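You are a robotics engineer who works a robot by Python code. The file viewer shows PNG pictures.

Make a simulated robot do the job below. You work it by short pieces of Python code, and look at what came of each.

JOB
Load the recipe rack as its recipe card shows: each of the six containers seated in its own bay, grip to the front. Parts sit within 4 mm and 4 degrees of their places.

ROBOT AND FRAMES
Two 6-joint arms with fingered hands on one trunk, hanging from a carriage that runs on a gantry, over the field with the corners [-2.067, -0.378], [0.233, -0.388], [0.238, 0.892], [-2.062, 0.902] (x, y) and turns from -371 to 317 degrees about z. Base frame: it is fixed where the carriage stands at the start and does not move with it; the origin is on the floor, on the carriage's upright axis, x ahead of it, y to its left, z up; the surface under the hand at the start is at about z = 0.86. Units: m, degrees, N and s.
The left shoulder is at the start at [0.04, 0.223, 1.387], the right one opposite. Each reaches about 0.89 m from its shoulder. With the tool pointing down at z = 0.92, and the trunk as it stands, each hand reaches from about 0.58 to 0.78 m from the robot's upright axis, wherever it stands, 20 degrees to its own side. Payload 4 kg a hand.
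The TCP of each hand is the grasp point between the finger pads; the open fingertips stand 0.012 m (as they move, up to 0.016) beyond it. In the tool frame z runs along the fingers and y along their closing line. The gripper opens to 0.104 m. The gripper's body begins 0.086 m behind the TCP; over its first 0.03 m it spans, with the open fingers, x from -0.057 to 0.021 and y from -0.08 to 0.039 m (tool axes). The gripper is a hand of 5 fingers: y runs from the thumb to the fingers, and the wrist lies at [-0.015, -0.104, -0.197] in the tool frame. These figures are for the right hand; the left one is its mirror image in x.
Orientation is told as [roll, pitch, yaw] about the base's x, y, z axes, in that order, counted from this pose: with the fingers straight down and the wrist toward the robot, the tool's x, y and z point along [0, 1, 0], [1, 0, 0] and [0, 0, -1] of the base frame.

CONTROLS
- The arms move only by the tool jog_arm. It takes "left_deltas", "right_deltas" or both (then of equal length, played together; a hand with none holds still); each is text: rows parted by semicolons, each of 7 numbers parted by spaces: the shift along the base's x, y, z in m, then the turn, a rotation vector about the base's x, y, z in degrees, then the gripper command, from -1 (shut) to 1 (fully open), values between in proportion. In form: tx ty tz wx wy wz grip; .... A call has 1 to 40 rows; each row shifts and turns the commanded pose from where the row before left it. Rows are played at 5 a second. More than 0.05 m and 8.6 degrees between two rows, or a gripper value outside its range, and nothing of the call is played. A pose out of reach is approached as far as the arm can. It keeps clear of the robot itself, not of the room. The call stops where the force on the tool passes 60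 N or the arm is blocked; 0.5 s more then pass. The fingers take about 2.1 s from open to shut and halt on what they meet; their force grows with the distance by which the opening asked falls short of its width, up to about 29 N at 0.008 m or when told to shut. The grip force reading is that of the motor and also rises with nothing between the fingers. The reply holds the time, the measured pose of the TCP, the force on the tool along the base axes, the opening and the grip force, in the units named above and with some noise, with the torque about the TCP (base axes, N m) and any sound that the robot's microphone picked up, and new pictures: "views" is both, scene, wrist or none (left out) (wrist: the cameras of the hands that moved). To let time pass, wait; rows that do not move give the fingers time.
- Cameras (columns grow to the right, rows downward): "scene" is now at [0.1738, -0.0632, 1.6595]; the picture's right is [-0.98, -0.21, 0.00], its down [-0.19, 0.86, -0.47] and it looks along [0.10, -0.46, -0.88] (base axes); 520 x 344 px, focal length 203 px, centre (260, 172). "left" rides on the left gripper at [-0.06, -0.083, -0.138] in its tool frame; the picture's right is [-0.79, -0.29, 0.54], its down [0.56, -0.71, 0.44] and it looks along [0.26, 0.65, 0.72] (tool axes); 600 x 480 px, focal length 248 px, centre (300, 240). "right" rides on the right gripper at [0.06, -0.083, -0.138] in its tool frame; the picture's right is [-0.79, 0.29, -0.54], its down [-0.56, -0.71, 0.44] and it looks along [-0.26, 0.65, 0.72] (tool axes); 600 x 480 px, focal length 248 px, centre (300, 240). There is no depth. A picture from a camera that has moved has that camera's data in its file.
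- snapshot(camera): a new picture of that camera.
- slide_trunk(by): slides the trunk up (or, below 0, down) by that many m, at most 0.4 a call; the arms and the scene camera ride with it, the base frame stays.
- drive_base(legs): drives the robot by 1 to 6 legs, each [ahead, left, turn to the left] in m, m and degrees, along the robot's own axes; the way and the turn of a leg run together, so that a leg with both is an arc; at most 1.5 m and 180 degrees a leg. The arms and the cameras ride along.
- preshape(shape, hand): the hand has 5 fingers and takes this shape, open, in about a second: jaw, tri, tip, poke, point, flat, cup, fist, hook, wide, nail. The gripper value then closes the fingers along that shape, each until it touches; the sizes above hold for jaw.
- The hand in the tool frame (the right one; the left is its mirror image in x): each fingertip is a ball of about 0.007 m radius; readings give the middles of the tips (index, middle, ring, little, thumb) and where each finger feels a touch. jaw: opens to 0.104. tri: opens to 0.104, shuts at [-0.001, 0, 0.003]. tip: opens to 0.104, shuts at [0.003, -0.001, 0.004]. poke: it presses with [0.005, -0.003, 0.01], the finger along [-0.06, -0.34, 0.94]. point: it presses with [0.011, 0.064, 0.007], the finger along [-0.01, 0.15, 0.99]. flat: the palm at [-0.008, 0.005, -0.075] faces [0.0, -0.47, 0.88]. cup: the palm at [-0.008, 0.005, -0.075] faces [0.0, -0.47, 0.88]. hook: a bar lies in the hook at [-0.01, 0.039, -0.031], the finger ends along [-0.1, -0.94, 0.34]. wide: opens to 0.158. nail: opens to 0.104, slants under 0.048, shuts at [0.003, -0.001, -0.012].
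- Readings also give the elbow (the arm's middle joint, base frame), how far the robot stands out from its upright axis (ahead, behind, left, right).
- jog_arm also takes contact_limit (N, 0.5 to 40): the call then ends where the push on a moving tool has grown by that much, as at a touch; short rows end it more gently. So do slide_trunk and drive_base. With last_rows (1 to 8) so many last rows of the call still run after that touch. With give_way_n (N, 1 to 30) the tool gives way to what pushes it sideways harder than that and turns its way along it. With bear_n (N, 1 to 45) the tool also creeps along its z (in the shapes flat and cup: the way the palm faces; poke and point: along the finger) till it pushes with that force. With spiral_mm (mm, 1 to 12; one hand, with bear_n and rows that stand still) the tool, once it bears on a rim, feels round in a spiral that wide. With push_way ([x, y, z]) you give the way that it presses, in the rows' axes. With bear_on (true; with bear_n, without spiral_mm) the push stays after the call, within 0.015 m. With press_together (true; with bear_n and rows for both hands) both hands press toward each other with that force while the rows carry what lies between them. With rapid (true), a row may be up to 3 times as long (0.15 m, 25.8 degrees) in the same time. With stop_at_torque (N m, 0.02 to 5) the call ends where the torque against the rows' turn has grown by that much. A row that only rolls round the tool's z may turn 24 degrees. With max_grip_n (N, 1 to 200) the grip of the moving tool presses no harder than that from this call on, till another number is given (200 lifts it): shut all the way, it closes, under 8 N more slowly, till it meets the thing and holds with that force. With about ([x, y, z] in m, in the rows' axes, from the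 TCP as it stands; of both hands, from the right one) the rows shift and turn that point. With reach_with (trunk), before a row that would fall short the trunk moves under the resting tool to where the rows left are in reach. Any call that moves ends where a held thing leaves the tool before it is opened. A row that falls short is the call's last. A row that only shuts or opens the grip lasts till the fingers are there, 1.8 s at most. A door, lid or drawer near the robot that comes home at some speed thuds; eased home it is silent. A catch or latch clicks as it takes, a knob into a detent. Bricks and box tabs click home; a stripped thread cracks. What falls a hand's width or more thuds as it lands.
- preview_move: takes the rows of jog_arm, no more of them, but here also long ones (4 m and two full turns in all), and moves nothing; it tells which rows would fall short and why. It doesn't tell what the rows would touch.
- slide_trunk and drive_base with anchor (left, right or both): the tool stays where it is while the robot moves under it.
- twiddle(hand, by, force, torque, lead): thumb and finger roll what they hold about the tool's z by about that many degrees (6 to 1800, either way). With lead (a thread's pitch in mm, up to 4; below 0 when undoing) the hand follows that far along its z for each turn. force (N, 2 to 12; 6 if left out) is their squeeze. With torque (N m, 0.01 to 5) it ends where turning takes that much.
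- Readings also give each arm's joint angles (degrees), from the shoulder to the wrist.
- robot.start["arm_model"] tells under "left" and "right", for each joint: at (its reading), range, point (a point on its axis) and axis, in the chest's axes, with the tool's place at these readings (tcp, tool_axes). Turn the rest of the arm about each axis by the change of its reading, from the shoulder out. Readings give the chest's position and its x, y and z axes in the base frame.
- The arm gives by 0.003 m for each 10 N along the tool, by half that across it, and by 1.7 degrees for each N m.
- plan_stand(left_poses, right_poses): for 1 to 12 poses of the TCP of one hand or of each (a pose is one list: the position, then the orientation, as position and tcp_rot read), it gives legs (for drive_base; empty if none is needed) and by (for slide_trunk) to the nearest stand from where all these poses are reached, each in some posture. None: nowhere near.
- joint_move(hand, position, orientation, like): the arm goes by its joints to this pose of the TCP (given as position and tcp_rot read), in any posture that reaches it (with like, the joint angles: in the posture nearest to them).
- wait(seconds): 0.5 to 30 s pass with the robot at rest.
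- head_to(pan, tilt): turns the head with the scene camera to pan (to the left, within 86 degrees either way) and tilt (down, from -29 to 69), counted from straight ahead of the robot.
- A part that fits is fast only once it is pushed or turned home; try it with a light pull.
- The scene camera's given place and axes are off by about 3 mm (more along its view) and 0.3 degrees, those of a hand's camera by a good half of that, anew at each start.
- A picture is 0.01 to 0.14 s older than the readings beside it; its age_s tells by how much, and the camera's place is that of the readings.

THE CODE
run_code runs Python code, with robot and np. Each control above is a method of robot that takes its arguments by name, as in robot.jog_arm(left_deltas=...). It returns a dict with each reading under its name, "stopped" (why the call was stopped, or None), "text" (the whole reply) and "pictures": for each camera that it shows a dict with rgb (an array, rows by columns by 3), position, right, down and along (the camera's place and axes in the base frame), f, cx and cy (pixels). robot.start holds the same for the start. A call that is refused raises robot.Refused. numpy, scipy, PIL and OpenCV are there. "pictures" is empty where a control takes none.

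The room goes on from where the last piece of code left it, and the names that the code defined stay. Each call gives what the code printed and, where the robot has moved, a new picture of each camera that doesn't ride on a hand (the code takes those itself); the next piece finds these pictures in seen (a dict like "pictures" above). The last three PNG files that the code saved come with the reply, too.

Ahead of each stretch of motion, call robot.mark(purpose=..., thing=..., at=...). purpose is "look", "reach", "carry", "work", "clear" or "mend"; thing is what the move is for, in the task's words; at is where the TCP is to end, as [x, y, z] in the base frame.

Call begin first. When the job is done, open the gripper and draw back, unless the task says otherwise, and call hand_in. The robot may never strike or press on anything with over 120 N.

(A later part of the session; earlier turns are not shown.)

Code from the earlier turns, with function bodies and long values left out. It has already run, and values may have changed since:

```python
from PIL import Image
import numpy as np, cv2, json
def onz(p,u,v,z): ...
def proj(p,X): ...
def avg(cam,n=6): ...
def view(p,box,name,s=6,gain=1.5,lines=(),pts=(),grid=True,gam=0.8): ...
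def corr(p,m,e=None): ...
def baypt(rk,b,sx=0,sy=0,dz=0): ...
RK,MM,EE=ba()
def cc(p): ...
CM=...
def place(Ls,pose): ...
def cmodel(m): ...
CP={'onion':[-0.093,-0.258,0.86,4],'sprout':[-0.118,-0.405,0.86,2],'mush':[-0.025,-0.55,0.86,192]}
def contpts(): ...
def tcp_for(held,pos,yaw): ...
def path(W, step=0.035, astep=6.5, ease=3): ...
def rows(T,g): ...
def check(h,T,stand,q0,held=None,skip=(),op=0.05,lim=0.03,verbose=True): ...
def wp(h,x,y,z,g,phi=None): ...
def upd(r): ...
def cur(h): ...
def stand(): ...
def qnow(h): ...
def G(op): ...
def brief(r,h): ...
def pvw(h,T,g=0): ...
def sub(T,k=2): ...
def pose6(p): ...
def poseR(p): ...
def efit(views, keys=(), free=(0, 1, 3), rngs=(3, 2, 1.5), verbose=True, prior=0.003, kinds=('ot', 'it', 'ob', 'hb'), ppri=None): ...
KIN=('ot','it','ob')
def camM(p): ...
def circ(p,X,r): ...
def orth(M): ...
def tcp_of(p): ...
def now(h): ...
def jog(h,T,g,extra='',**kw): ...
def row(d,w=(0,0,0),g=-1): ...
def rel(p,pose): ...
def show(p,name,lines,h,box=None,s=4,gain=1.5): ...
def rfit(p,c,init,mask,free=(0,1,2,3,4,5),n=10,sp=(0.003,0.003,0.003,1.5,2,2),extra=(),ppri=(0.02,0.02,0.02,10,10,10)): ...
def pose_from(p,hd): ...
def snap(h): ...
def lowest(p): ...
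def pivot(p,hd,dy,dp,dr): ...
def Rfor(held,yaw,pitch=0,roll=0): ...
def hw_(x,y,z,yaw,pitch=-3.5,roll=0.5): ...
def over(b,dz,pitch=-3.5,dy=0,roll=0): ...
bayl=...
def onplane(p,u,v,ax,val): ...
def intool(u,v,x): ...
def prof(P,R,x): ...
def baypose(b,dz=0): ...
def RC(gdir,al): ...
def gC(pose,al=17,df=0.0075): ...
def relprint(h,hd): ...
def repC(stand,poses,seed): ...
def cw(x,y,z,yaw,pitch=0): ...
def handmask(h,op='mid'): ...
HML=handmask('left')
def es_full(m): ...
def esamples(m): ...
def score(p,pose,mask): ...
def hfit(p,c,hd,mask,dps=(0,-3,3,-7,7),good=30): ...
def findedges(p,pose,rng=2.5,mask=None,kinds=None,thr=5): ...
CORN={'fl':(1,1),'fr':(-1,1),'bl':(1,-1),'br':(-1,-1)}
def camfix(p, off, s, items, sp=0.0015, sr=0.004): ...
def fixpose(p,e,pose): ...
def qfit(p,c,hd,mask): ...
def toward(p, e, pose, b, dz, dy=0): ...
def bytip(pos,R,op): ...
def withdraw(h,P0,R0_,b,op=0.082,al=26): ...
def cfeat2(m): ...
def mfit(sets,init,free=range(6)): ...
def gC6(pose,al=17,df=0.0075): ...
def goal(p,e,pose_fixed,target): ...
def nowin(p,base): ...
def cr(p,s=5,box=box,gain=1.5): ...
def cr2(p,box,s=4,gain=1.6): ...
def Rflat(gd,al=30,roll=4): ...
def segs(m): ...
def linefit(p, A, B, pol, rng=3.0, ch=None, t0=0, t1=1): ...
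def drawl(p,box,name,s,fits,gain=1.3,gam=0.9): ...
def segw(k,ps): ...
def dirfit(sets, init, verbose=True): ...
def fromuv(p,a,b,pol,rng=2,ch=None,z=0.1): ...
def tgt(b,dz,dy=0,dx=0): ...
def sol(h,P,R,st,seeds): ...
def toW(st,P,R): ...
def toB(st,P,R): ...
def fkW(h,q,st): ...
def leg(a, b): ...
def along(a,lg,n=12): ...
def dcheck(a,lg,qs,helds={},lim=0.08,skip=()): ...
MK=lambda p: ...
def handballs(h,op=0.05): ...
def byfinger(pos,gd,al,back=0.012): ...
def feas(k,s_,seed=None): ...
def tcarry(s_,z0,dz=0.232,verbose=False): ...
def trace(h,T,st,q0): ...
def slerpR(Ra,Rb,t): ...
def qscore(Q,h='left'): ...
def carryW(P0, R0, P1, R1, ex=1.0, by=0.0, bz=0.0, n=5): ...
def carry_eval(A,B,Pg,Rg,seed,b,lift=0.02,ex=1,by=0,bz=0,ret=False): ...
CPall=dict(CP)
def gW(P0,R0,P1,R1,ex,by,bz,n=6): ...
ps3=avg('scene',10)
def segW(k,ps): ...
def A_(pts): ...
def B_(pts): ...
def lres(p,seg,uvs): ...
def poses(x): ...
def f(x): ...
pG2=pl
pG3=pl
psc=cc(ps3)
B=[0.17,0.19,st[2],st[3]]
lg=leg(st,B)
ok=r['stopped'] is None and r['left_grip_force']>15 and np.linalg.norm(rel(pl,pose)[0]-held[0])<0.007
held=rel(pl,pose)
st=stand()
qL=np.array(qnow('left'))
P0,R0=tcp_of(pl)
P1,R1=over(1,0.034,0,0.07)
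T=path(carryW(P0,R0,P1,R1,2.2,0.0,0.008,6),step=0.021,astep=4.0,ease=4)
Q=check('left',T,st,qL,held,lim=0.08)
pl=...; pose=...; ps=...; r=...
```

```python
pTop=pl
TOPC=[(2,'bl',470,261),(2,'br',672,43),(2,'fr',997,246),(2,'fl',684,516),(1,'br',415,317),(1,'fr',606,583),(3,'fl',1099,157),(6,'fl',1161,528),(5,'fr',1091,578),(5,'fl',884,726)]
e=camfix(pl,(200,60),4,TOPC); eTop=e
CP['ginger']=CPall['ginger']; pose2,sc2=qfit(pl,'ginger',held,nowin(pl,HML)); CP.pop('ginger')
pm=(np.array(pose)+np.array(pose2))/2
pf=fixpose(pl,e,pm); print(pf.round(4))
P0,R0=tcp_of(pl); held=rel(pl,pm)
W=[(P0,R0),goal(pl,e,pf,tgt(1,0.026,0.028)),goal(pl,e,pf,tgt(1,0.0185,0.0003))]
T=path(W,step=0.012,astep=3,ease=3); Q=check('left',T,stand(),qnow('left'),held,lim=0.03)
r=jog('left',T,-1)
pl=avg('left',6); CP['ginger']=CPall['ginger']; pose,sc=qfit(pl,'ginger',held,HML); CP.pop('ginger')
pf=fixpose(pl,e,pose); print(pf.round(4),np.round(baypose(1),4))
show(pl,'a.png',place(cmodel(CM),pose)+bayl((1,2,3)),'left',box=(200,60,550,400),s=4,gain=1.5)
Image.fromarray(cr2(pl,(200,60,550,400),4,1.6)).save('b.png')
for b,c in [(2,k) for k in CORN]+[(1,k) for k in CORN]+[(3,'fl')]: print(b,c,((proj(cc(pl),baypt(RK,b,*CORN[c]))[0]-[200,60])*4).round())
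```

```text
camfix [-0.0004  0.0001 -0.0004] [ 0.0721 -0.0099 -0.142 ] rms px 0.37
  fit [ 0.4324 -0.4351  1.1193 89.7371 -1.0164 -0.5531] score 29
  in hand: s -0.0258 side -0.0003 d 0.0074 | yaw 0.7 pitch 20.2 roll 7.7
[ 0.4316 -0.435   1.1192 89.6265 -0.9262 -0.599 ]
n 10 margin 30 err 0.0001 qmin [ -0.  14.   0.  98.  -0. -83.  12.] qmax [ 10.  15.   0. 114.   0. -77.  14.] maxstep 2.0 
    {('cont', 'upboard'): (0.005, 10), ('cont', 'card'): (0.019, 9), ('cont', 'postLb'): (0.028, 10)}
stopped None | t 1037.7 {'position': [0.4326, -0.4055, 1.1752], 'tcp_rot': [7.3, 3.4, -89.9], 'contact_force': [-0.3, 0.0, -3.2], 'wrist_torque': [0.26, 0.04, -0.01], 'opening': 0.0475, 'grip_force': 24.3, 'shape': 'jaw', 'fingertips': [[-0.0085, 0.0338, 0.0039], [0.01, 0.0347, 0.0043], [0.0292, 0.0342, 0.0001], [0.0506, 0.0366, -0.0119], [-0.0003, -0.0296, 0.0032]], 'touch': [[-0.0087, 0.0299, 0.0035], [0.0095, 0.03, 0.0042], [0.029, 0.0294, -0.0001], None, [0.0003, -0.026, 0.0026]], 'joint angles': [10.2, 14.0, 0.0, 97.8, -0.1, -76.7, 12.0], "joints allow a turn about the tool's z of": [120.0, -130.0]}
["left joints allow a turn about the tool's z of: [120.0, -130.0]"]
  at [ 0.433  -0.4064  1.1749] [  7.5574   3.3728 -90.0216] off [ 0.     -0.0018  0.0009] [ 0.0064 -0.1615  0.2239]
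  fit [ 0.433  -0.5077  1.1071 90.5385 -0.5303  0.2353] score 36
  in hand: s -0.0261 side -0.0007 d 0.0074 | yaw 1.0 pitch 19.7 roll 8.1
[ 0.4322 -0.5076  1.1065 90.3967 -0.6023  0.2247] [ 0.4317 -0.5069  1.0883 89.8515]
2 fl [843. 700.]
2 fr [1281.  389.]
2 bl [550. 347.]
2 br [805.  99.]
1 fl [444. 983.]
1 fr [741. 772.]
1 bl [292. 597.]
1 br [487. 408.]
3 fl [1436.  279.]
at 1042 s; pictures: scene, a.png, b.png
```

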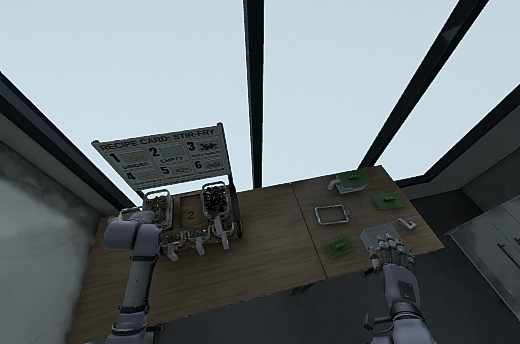

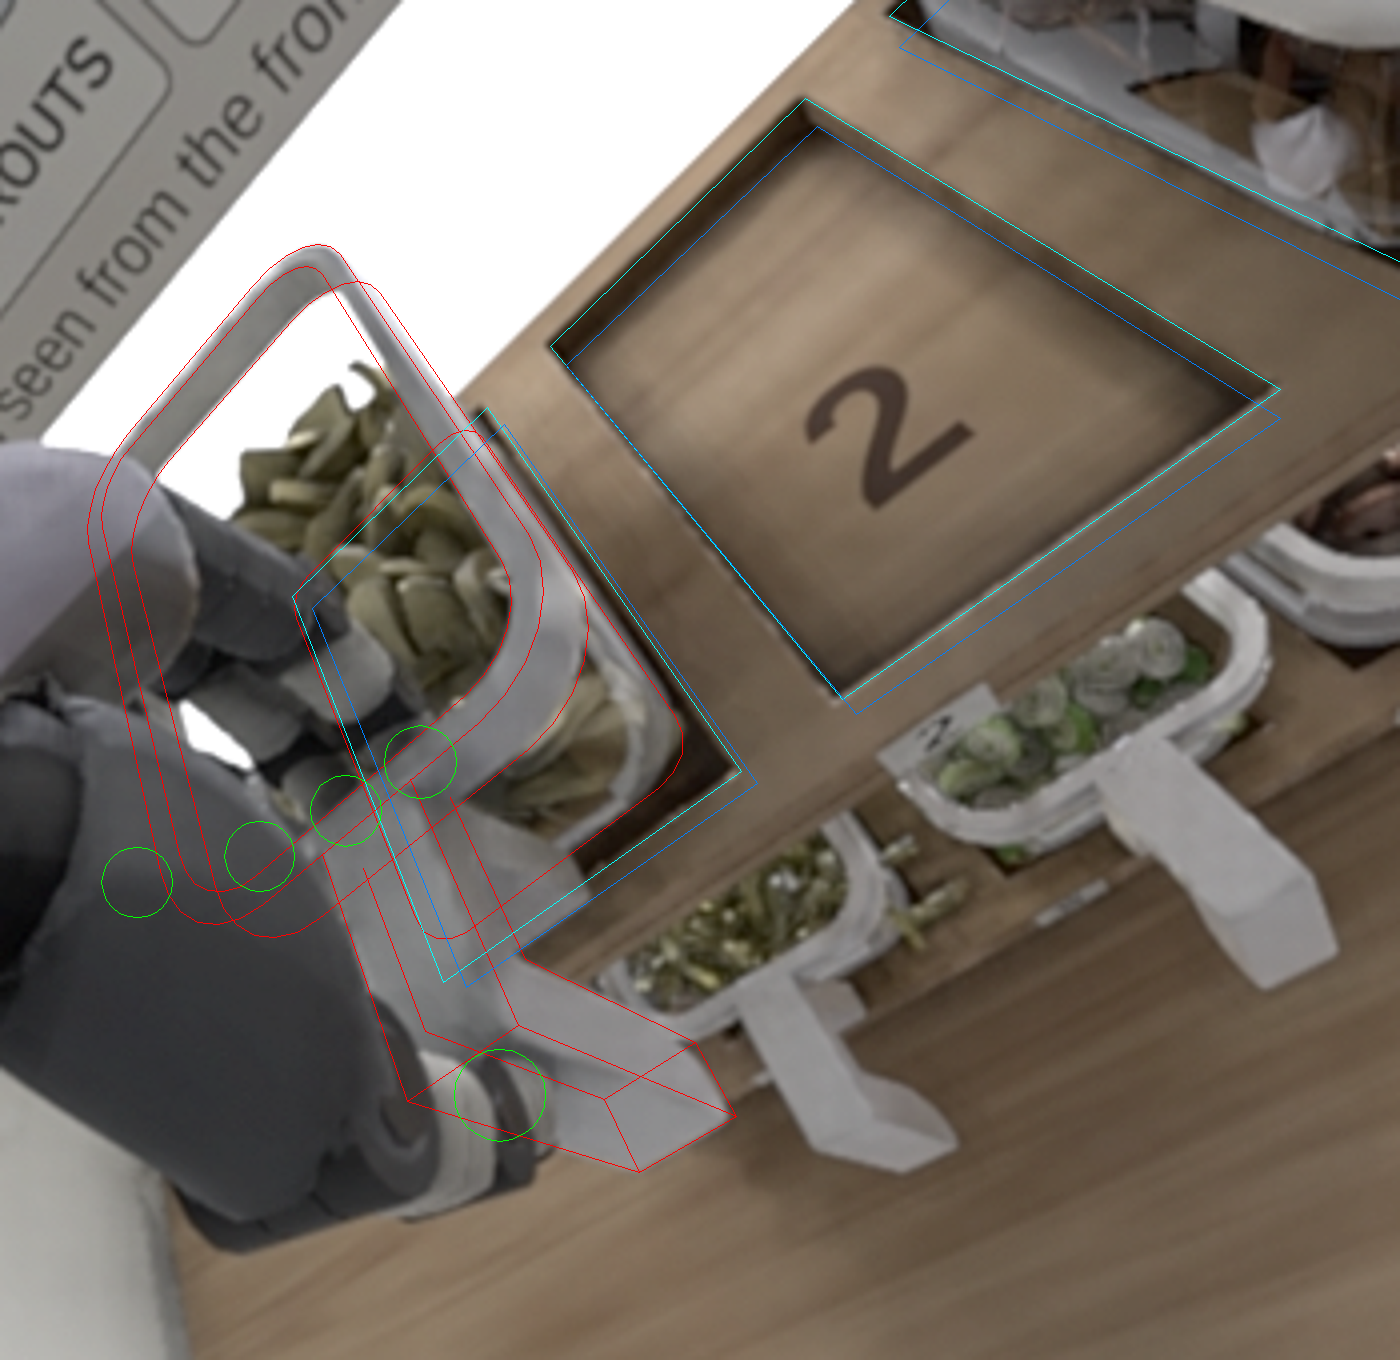

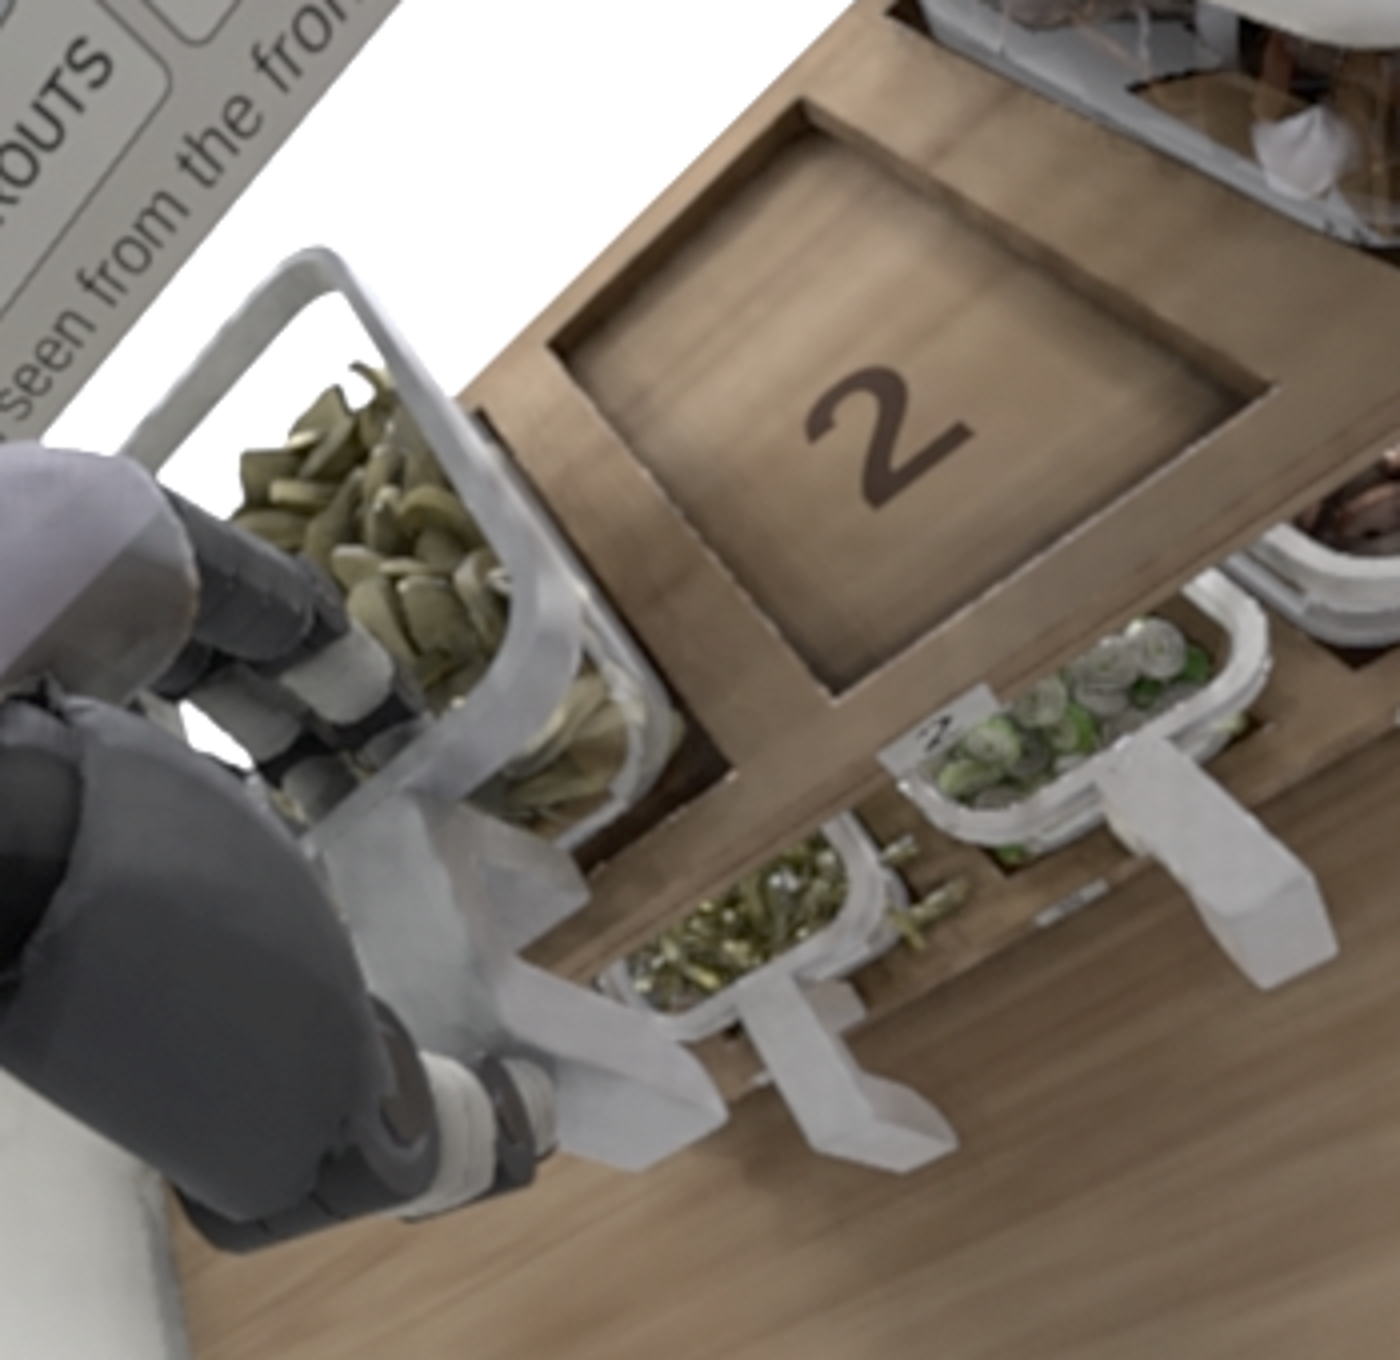

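```python
pTop2=pl
TOPC2=[(2,'fl',834,702),(2,'fr',1279,386),(2,'bl',547,346),(2,'br',801,96),(1,'fr',733,775),(1,'br',481,407),(3,'bl',884,12),(5,'fl',1006,878),(6,'fl',1353,671)]
e=camfix(pl,(200,60),4,TOPC2); eTop2=e
CP['ginger']=CPall['ginger']; pose2,sc2=qfit(pl,'ginger',held,nowin(pl,HML)); pose3=rfit(cc(pl),'ginger',pose,HML,n=6,sp=(0.001,0.001,0.001,0.7,0.7,1)); CP.pop('ginger')
pm=(np.array(pose)+np.array(pose2)+np.array(pose3))/3
pf=fixpose(pl,e,pm); print(pf.round(4)); held=rel(pl,pm)
P0,R0=tcp_of(pl)
W=[(P0,R0),goal(pl,e,pf,tgt(1,0.0155,0.0,0.0003)),goal(pl,e,pf,tgt(1,0.010,0.0,0.0003)),goal(pl,e,pf,tgt(1,-0.002,0.0,0.0003))]
T=path(W,step=0.0028,astep=1,ease=1); print(np.array([t[0] for t in T]))
r=jog('left',T,-1,contact_limit=4)
pl=avg('left',4); CP['ginger']=CPall['ginger']; pose,sc=qfit(pl,'ginger',held,HML); CP.pop('ginger')
pf=fixpose(pl,e,pose); print(pf.round(4),np.round(baypose(1),4))
show(pl,'a.png',place(cmodel(CM),pose)+bayl((1,2,3)),'left',box=(200,60,550,400),s=4,gain=1.5)
```

```text
camfix [-0.0007 -0.001  -0.0014] [0.2153 0.0704 0.0015] rms px 0.46
  fit [ 0.4321 -0.5078  1.1087 90.3355  0.0625  0.4776] score 24
  in hand: s -0.0267 side -0.0009 d 0.0080 | yaw 0.9 pitch 20.4 roll 8.3
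  fit ginger [ 0.433  -0.5077  1.1071 90.5323 -0.5424  0.2265] score 36
[ 0.4317 -0.508   1.1054 90.4697 -0.5526  0.3817]
[[ 0.433  -0.4064  1.1749]
 [ 0.4335 -0.4055  1.1741]
 [ 0.4339 -0.4047  1.1717]
 [ 0.4339 -0.4047  1.1691]
 [ 0.4339 -0.4047  1.1665]
 [ 0.4339 -0.4047  1.1639]
 [ 0.4339 -0.4047  1.1613]
 [ 0.4339 -0.4047  1.1587]
 [ 0.4339 -0.4047  1.1561]
 [ 0.4339 -0.4047  1.1547]]
stopped stopped in row 9 (left hand): the force on the tool changed by as much as was asked; the commanded pose now lies on the row's line, as far along as the tool got | t 1048.6 {'position': [0.4358, -0.4038, 1.1569], 'tcp_rot': [8.0, 2.9, -90.8], 'contact_force': [0.1, -0.3, -1.7], 'wrist_torque': [0.13, 0.0, 0.01], 'opening': 0.0469, 'grip_force': 24.2, 'shape': 'jaw', 'fingertips': [[-0.0085, 0.0338, 0.0039], [0.01, 0.0347, 0.0043], [0.0292, 0.0342, 0.0001], [0.0506, 0.0366, -0.0119], [-0.0003, -0.0296, 0.0032]], 'touch': [[-0.0089, 0.0304, 0.0042], [0.0108, 0.0301, 0.0034], [0.0288, 0.0292, 0.0013], None, [0.0002, -0.0247, 0.0025]], 'joint angles': [8.8, 13.7, 0.0, 96.2, -0.6, -73.0, 11.5], "joints allow a turn about the tool's z of": [130.0, -150.0]}
["left joints allow a turn about the tool's z of: [130.0, -150.0]", "stopped in row 9 (left hand): the force on the tool changed by as much as was asked; the commanded pose now lies on the row's line, as far along as the tool got"]
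  at [ 0.4335 -0.4036  1.1581] [  7.8784   2.8405 -90.6448] off [-0.0004  0.0011  0.0034] [ 0.0143  0.0725 -0.0243]
  fit [ 0.4328 -0.5057  1.0906 89.9967 -0.2584  0.207 ] score 38
  in hand: s -0.0258 side -0.0005 d 0.0072 | yaw 1.0 pitch 19.4 roll 8.4
[ 0.4319 -0.5059  1.0884 89.9977 -0.4737  0.2774] [ 0.4317 -0.5069  1.0883 89.8515]
at 1052 s; pictures: scene, a.png
```

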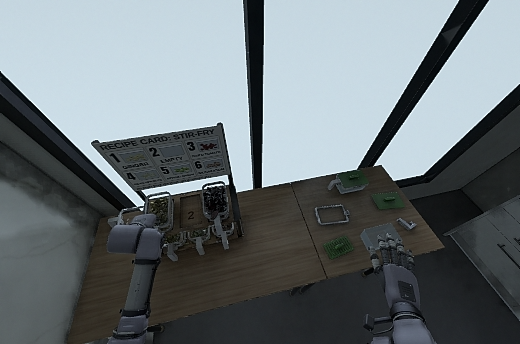

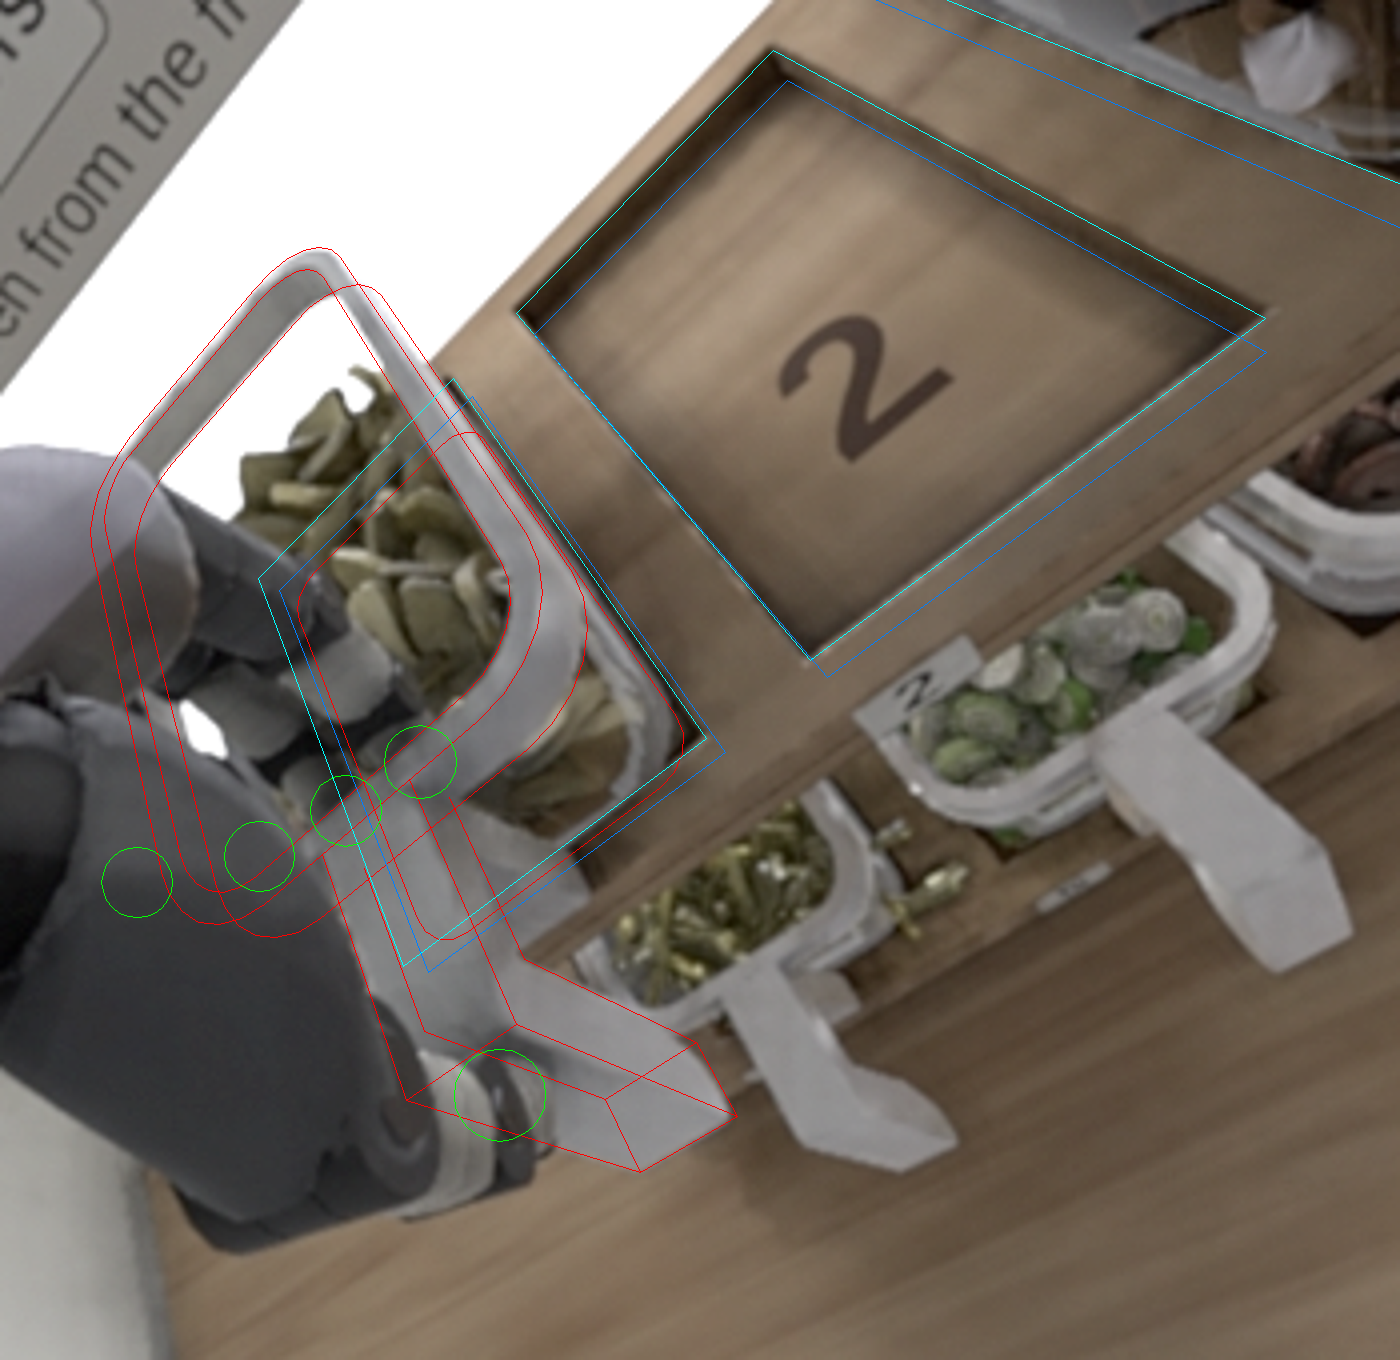

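```python
held=rel(pl,pose)
s='; '.join([row([0,-0.0003,-0.0007])]*2+[row([0,0,0])]*2)
r=upd(robot.jog_arm(left_deltas=s,contact_limit=6)); brief(r,'left')
fz=r.get('left_mean force',r['left_contact_force'])[2]
if fz>-1.0:
    robot.mark(purpose='clear',thing='ginger container',at=[0.433,-0.40,1.205])
    r=upd(robot.jog_arm(left_deltas='; '.join([row([0,0,0],(0,0,0),G(0.069))]*3))); brief(r,'left')
pl=avg('left',6); CP['ginger']=CPall['ginger']; pose=rfit(cc(pl),'ginger',pose,HML,n=6,sp=(0.001,0.001,0.001,0.7,0.7,1)); CP.pop('ginger')
pf=fixpose(pl,e,pose); print(pf.round(4),np.round(baypose(1),4))
show(pl,'a.png',place(cmodel(CM),pose)+bayl((1,2)),'left',box=(200,60,550,400),s=4,gain=1.5)
```

```text
stopped None | t 1057.4 {'position': [0.4352, -0.405, 1.156], 'tcp_rot': [8.0, 2.8, -90.6], 'contact_force': [0.5, 0.2, 2.5], 'mean force': [0.35, 0.17, 1.86], 'wrist_torque': [0.12, -0.03, 0.03], 'opening': 0.0471, 'grip_force': 24.0, 'shape': 'jaw', 'fingertips': [[-0.0085, 0.0338, 0.0039], [0.01, 0.0347, 0.0043], [0.0292, 0.0342, 0.0001], [0.0506, 0.0366, -0.0119], [-0.0003, -0.0296, 0.0032]], 'touch': [[-0.0095, 0.0302, 0.0037], [0.0105, 0.0296, 0.0034], [0.0289, 0.0291, 0.0014], None, [-0.0003, -0.0246, 0.0032]], 'joint angles': [8.8, 13.7, 0.0, 96.0, -0.8, -72.8, 11.6], "joints allow a turn about the tool's z of": [130.0, -150.0]}
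["left joints allow a turn about the tool's z of: [130.0, -150.0]"]
stopped None | t 1060.5 {'position': [0.4351, -0.4046, 1.1563], 'tcp_rot': [7.9, 2.7, -90.7], 'contact_force': [0.8, -0.2, -0.1], 'mean force': [-0.12, -0.11, -0.52], 'wrist_torque': [0.01, -0.02, 0.0], 'opening': 0.0691, 'grip_force': 0.0, 'shape': 'jaw', 'fingertips': [[-0.0088, 0.041, 0.0037], [0.0096, 0.0415, 0.0033], [0.0294, 0.0422, 0.0004], [0.0528, 0.0424, -0.0119], [0.0, -0.0433, 0.0036]], 'joint angles': [8.8, 13.8, 0.0, 96.2, -0.5, -73.0, 11.5], "joints allow a turn about the tool's z of": [130.0, -150.0]}
["left joints allow a turn about the tool's z of: [130.0, -150.0]"]
  fit ginger [ 0.4333 -0.5062  1.0898 90.0413 -0.3266  0.1877] score 38
[ 0.4324 -0.5065  1.0876 90.0423 -0.542   0.2579] [ 0.4317 -0.5069  1.0883 89.8515]
at 1064 s; pictures: scene, a.png
```

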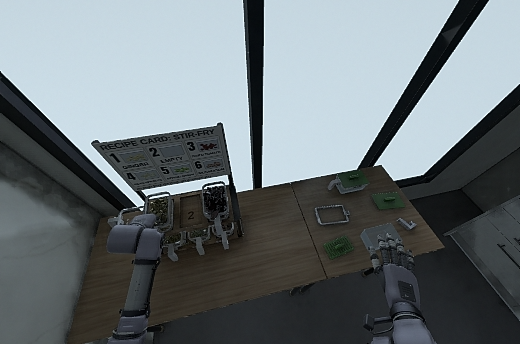

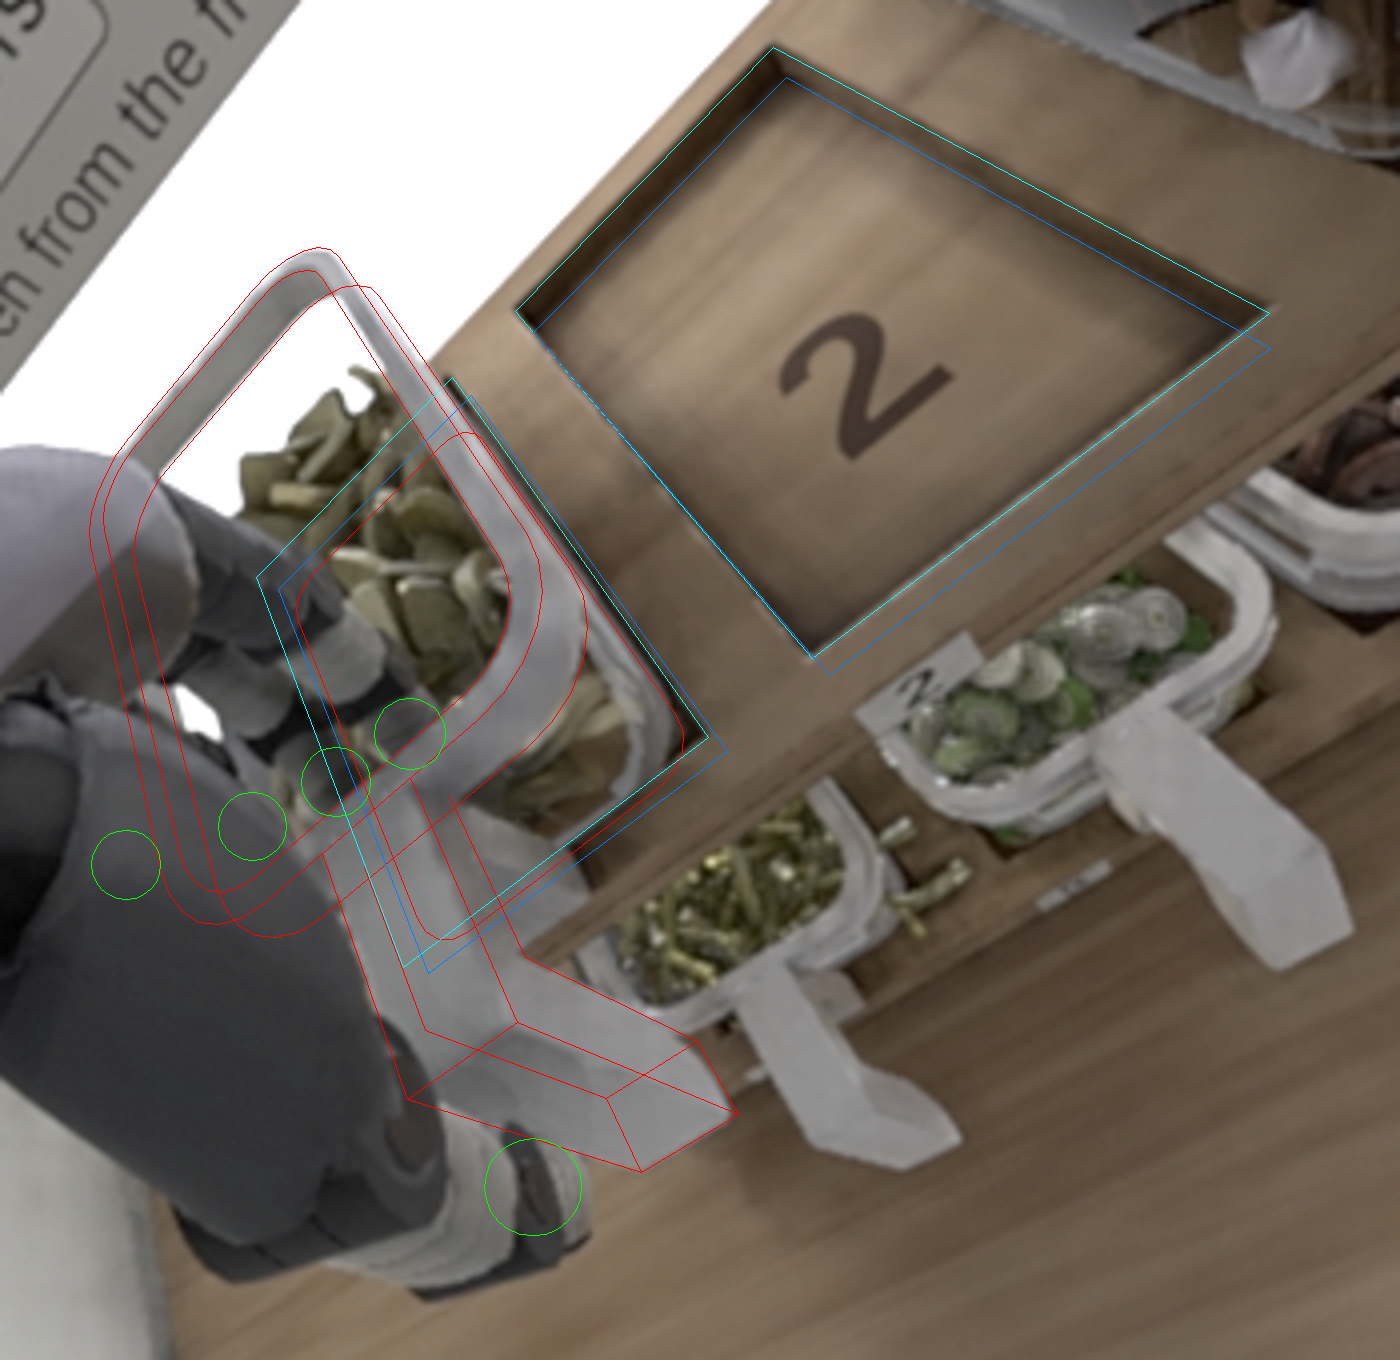

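```python
CP['ginger']=list(baypose(1)); pTop3=pl
seq=[snap('left') for i in range(8)]
ims=[cr2(q_,(360,250,450,360),4,1.7) for q_ in seq]
Image.fromarray(np.concatenate([np.concatenate(ims[:4],1),np.concatenate(ims[4:],1)],0)).save('a.png')
g0=cv2.cvtColor(pTop3['rgb'],cv2.COLOR_RGB2GRAY).astype(np.float32)
def shift(q_,box):
    g=cv2.cvtColor(q_['rgb'],cv2.COLOR_RGB2GRAY).astype(np.float32); M=np.eye(2,3,dtype=np.float32); x0,y0,x1,y1=box
    cv2.findTransformECC(g0[y0:y1,x0:x1],g[y0:y1,x0:x1],M,cv2.MOTION_TRANSLATION,(3,50,1e-5),None,1); return M[:,2]
for q_ in seq: print(shift(q_,(380,312,425,358)).round(2),shift(q_,(480,245,545,308)).round(2))
```

```text
[-0.81  0.21] [-0.    0.02]
[-0.18  0.09] [0.03 0.03]
[-0.36  0.14] [0.02 0.03]
[-0.17  0.04] [0.01 0.04]
[-0.46  0.18] [0.   0.04]
[-0.57  0.12] [0.01 0.01]
[-0.55  0.15] [-0.02 -0.  ]
[-0.53  0.15] [-0.01 -0.02]
at 1073 s; pictures: a.png
```

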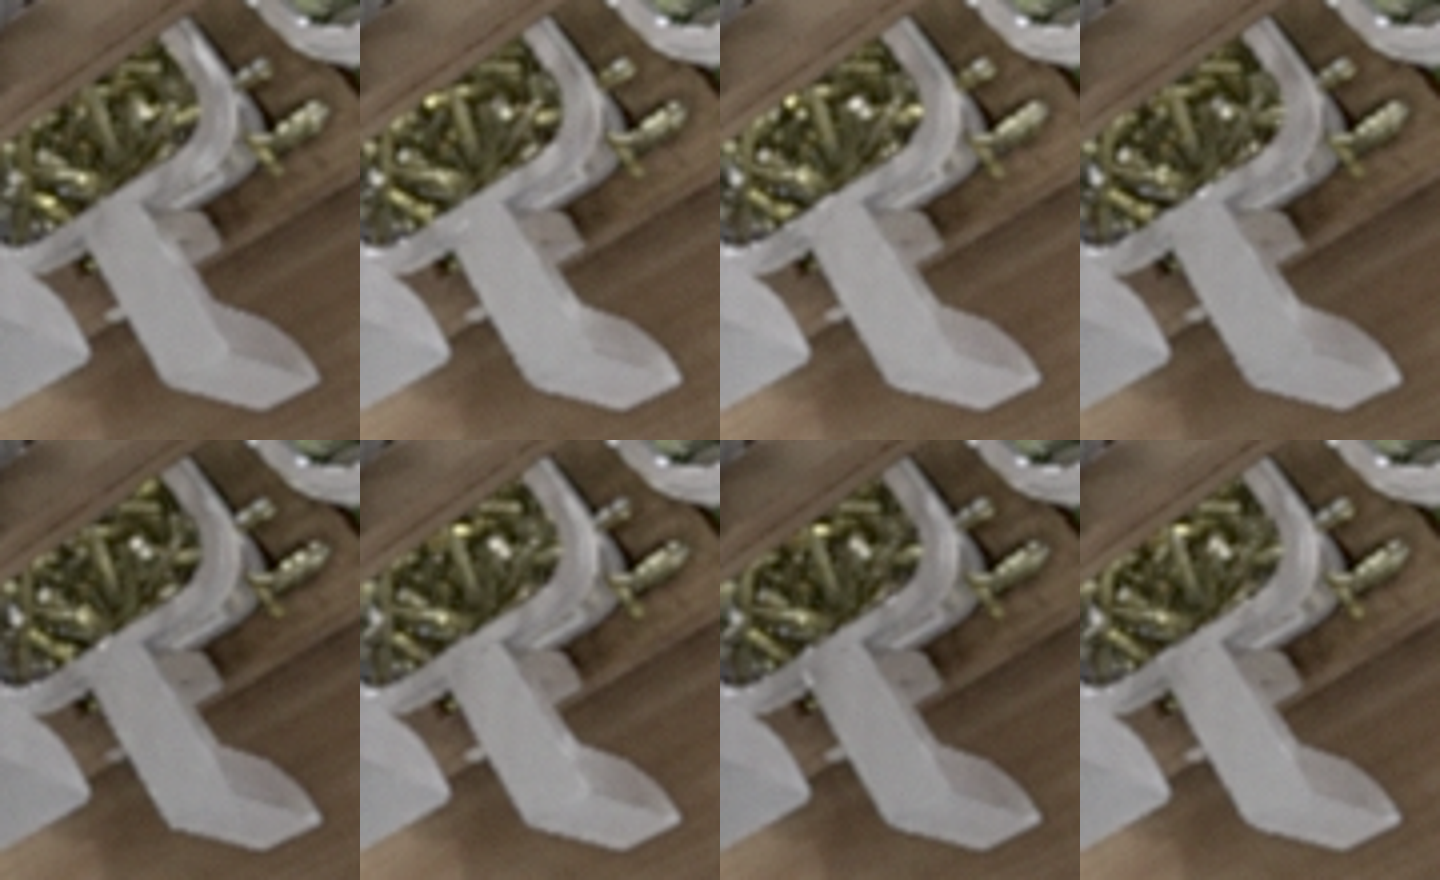

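```python
print(KIN)
def polymask(p,X):
    m=np.zeros(p['rgb'].shape[:2],np.uint8); uv=proj(p,X); cv2.fillConvexPoly(m,cv2.convexHull(uv.astype(np.int32)),1); return m
UB=np.array([[x,y,z] for x in (0.13,0.50) for y in (-0.6,-0.416) for z in (1.08,1.102)])
pTop4=avg('left',10)
for nm,p_,e_,gp in (('top',pTop,eTop,[0.4316,-0.435,1.1192,89.6,-0.9,-0.6]),('top2',pTop2,eTop2,[0.4317,-0.508,1.1054,90.4,0,0]),('top3',pTop3,eTop2,pose6(baypose(1))),('top4',pTop4,eTop2,pose6(baypose(1)))):
    q_=corr(p_,MM['left'],e_); m=np.maximum(HML.astype(np.uint8),polymask(q_,UB))
    hb=np.array([[x,y,z] for x in (0.08,0.14) for y in (-0.012,0.012) for z in (0.012,0.075)])@poseR(gp).T+gp[:3]
    m=np.maximum(m,polymask(q_,hb)); m=np.maximum(m,polymask(q_,np.array([[x,y,z] for x in (-0.075,0.075) for y in (-0.045,0.045) for z in (0,0.074)])@poseR(gp).T+gp[:3])); m=cv2.dilate(m,np.ones((5,5),np.uint8))
    print(nm)
    a=rfit(q_,'onion',baypose(5),m,free=(0,1,3,5),n=6,sp=(0.0015,0.0015,0,1,0,1),ppri=(0.004,0.004,0.004,2,2,2))
    b=rfit(q_,'sprout',[0.4317,-0.506,0.9,88.6,1.8,0.5],m,free=(0,1,3,5),n=8,sp=(0.0015,0.0015,0,1,0,1),ppri=(0.004,0.004,0.004,2,2,2))
    print('   onion',((np.array(a[:3])-baypose(5)[:3])*1e3).round(1),'sprout',((np.array(b[:3])-baypose(4)[:3])*1e3).round(1))
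view(q_,(330,180,560,370),'a.png',6,1.6,place(cmodel(CM),a)+place(cmodel(CM),b)+bayl((4,5)))
```

```text
('ot', 'it', 'ob')
top
  fit onion [ 0.3135 -0.5064  0.8976 89.6599  0.     -0.0357] score 50
  fit sprout [ 0.4288 -0.5072  0.9    87.291   1.8     5.1941] score 33
   onion [-1.5  0.2  0. ] sprout [-2.9 -0.3  2.4]
top2
  fit onion [ 0.314  -0.5075  0.8976 89.8147  0.     -0.1144] score 39
  fit sprout [ 0.4333 -0.5086  0.9    88.534   1.8     3.0062] score 29
   onion [-1.1 -0.9  0. ] sprout [ 1.6 -1.7  2.4]
top3
  fit onion [ 0.3121 -0.5073  0.8976 89.7124  0.      0.2947] score 39
  fit sprout [ 0.4303 -0.5071  0.9    88.3143  1.8     3.097 ] score 35
   onion [-3.  -0.7  0. ] sprout [-1.4 -0.2  2.4]
top4
  fit onion [ 0.3123 -0.5073  0.8976 89.7707  0.      0.2127] score 40
  fit sprout [ 0.4326 -0.5095  0.9    88.7414  1.8     1.8572] score 30
   onion [-2.8 -0.7  0. ] sprout [ 0.9 -2.6  2.4]
at 1082 s; pictures: a.png
```

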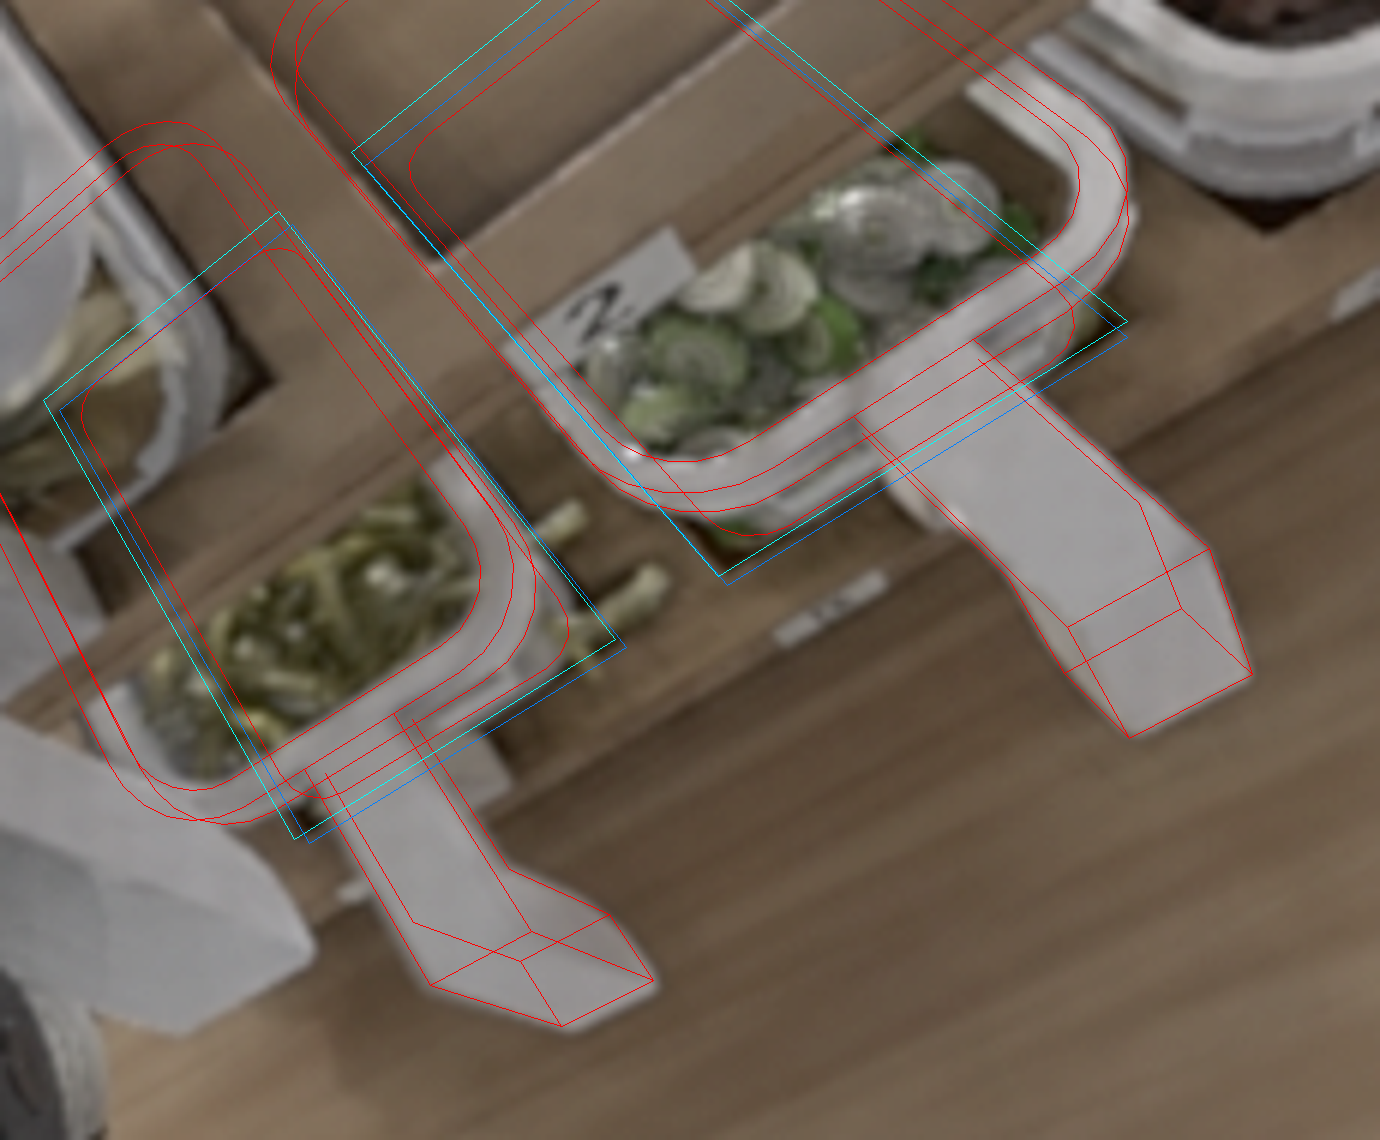

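```python
eG=np.array([-0.0035,0.001,-0.002,0,0,0])
ims=[]
for p_ in (pG2,pG3):
    q_=corr(p_,MM['left'],eG); uv=proj(q_,np.array([0.46,-0.582,0.915]))[0]; o=(uv-25).astype(int); print(uv,o,q_['position'])
    Ls=bayl((4,))+place(cmodel(CM),[0.4317,-0.506,0.9,88.6,1.8,1])
    view(q_,(o[0],o[1],o[0]+50,o[1]+50),'t.png',14,1.7,[]); a_=np.array(Image.open('t.png'))
    view(q_,(o[0],o[1],o[0]+50,o[1]+50),'t.png',14,1.7,Ls); ims.append(np.concatenate([a_,np.array(Image.open('t.png'))],1))
Image.fromarray(np.concatenate(ims,0)).save('a.png')
import os; os.remove('t.png')
q_=corr(pTop4,MM['left'],eTop2)
for xy in [(662,578),(565,635),(578,513),(530,540),(600,668)]: print(xy,onz(q_,330+xy[0]/6,180+xy[1]/6,0.9135).round(4))
```

```text
[221.1118 161.5118] [196 136] [ 0.7915 -0.457   1.1037]
[207.3331 147.1827] [182 122] [ 0.7896 -0.4568  1.0764]
(662, 578) [ 0.37   -0.4369  0.9135]
(565, 635) [ 0.3945 -0.4378  0.9135]
(578, 513) [ 0.375  -0.4596  0.9135]
(530, 540) [ 0.3875 -0.4606  0.9135]
(600, 668) [ 0.3928 -0.4276  0.9135]
at 1082 s; pictures: a.png
```

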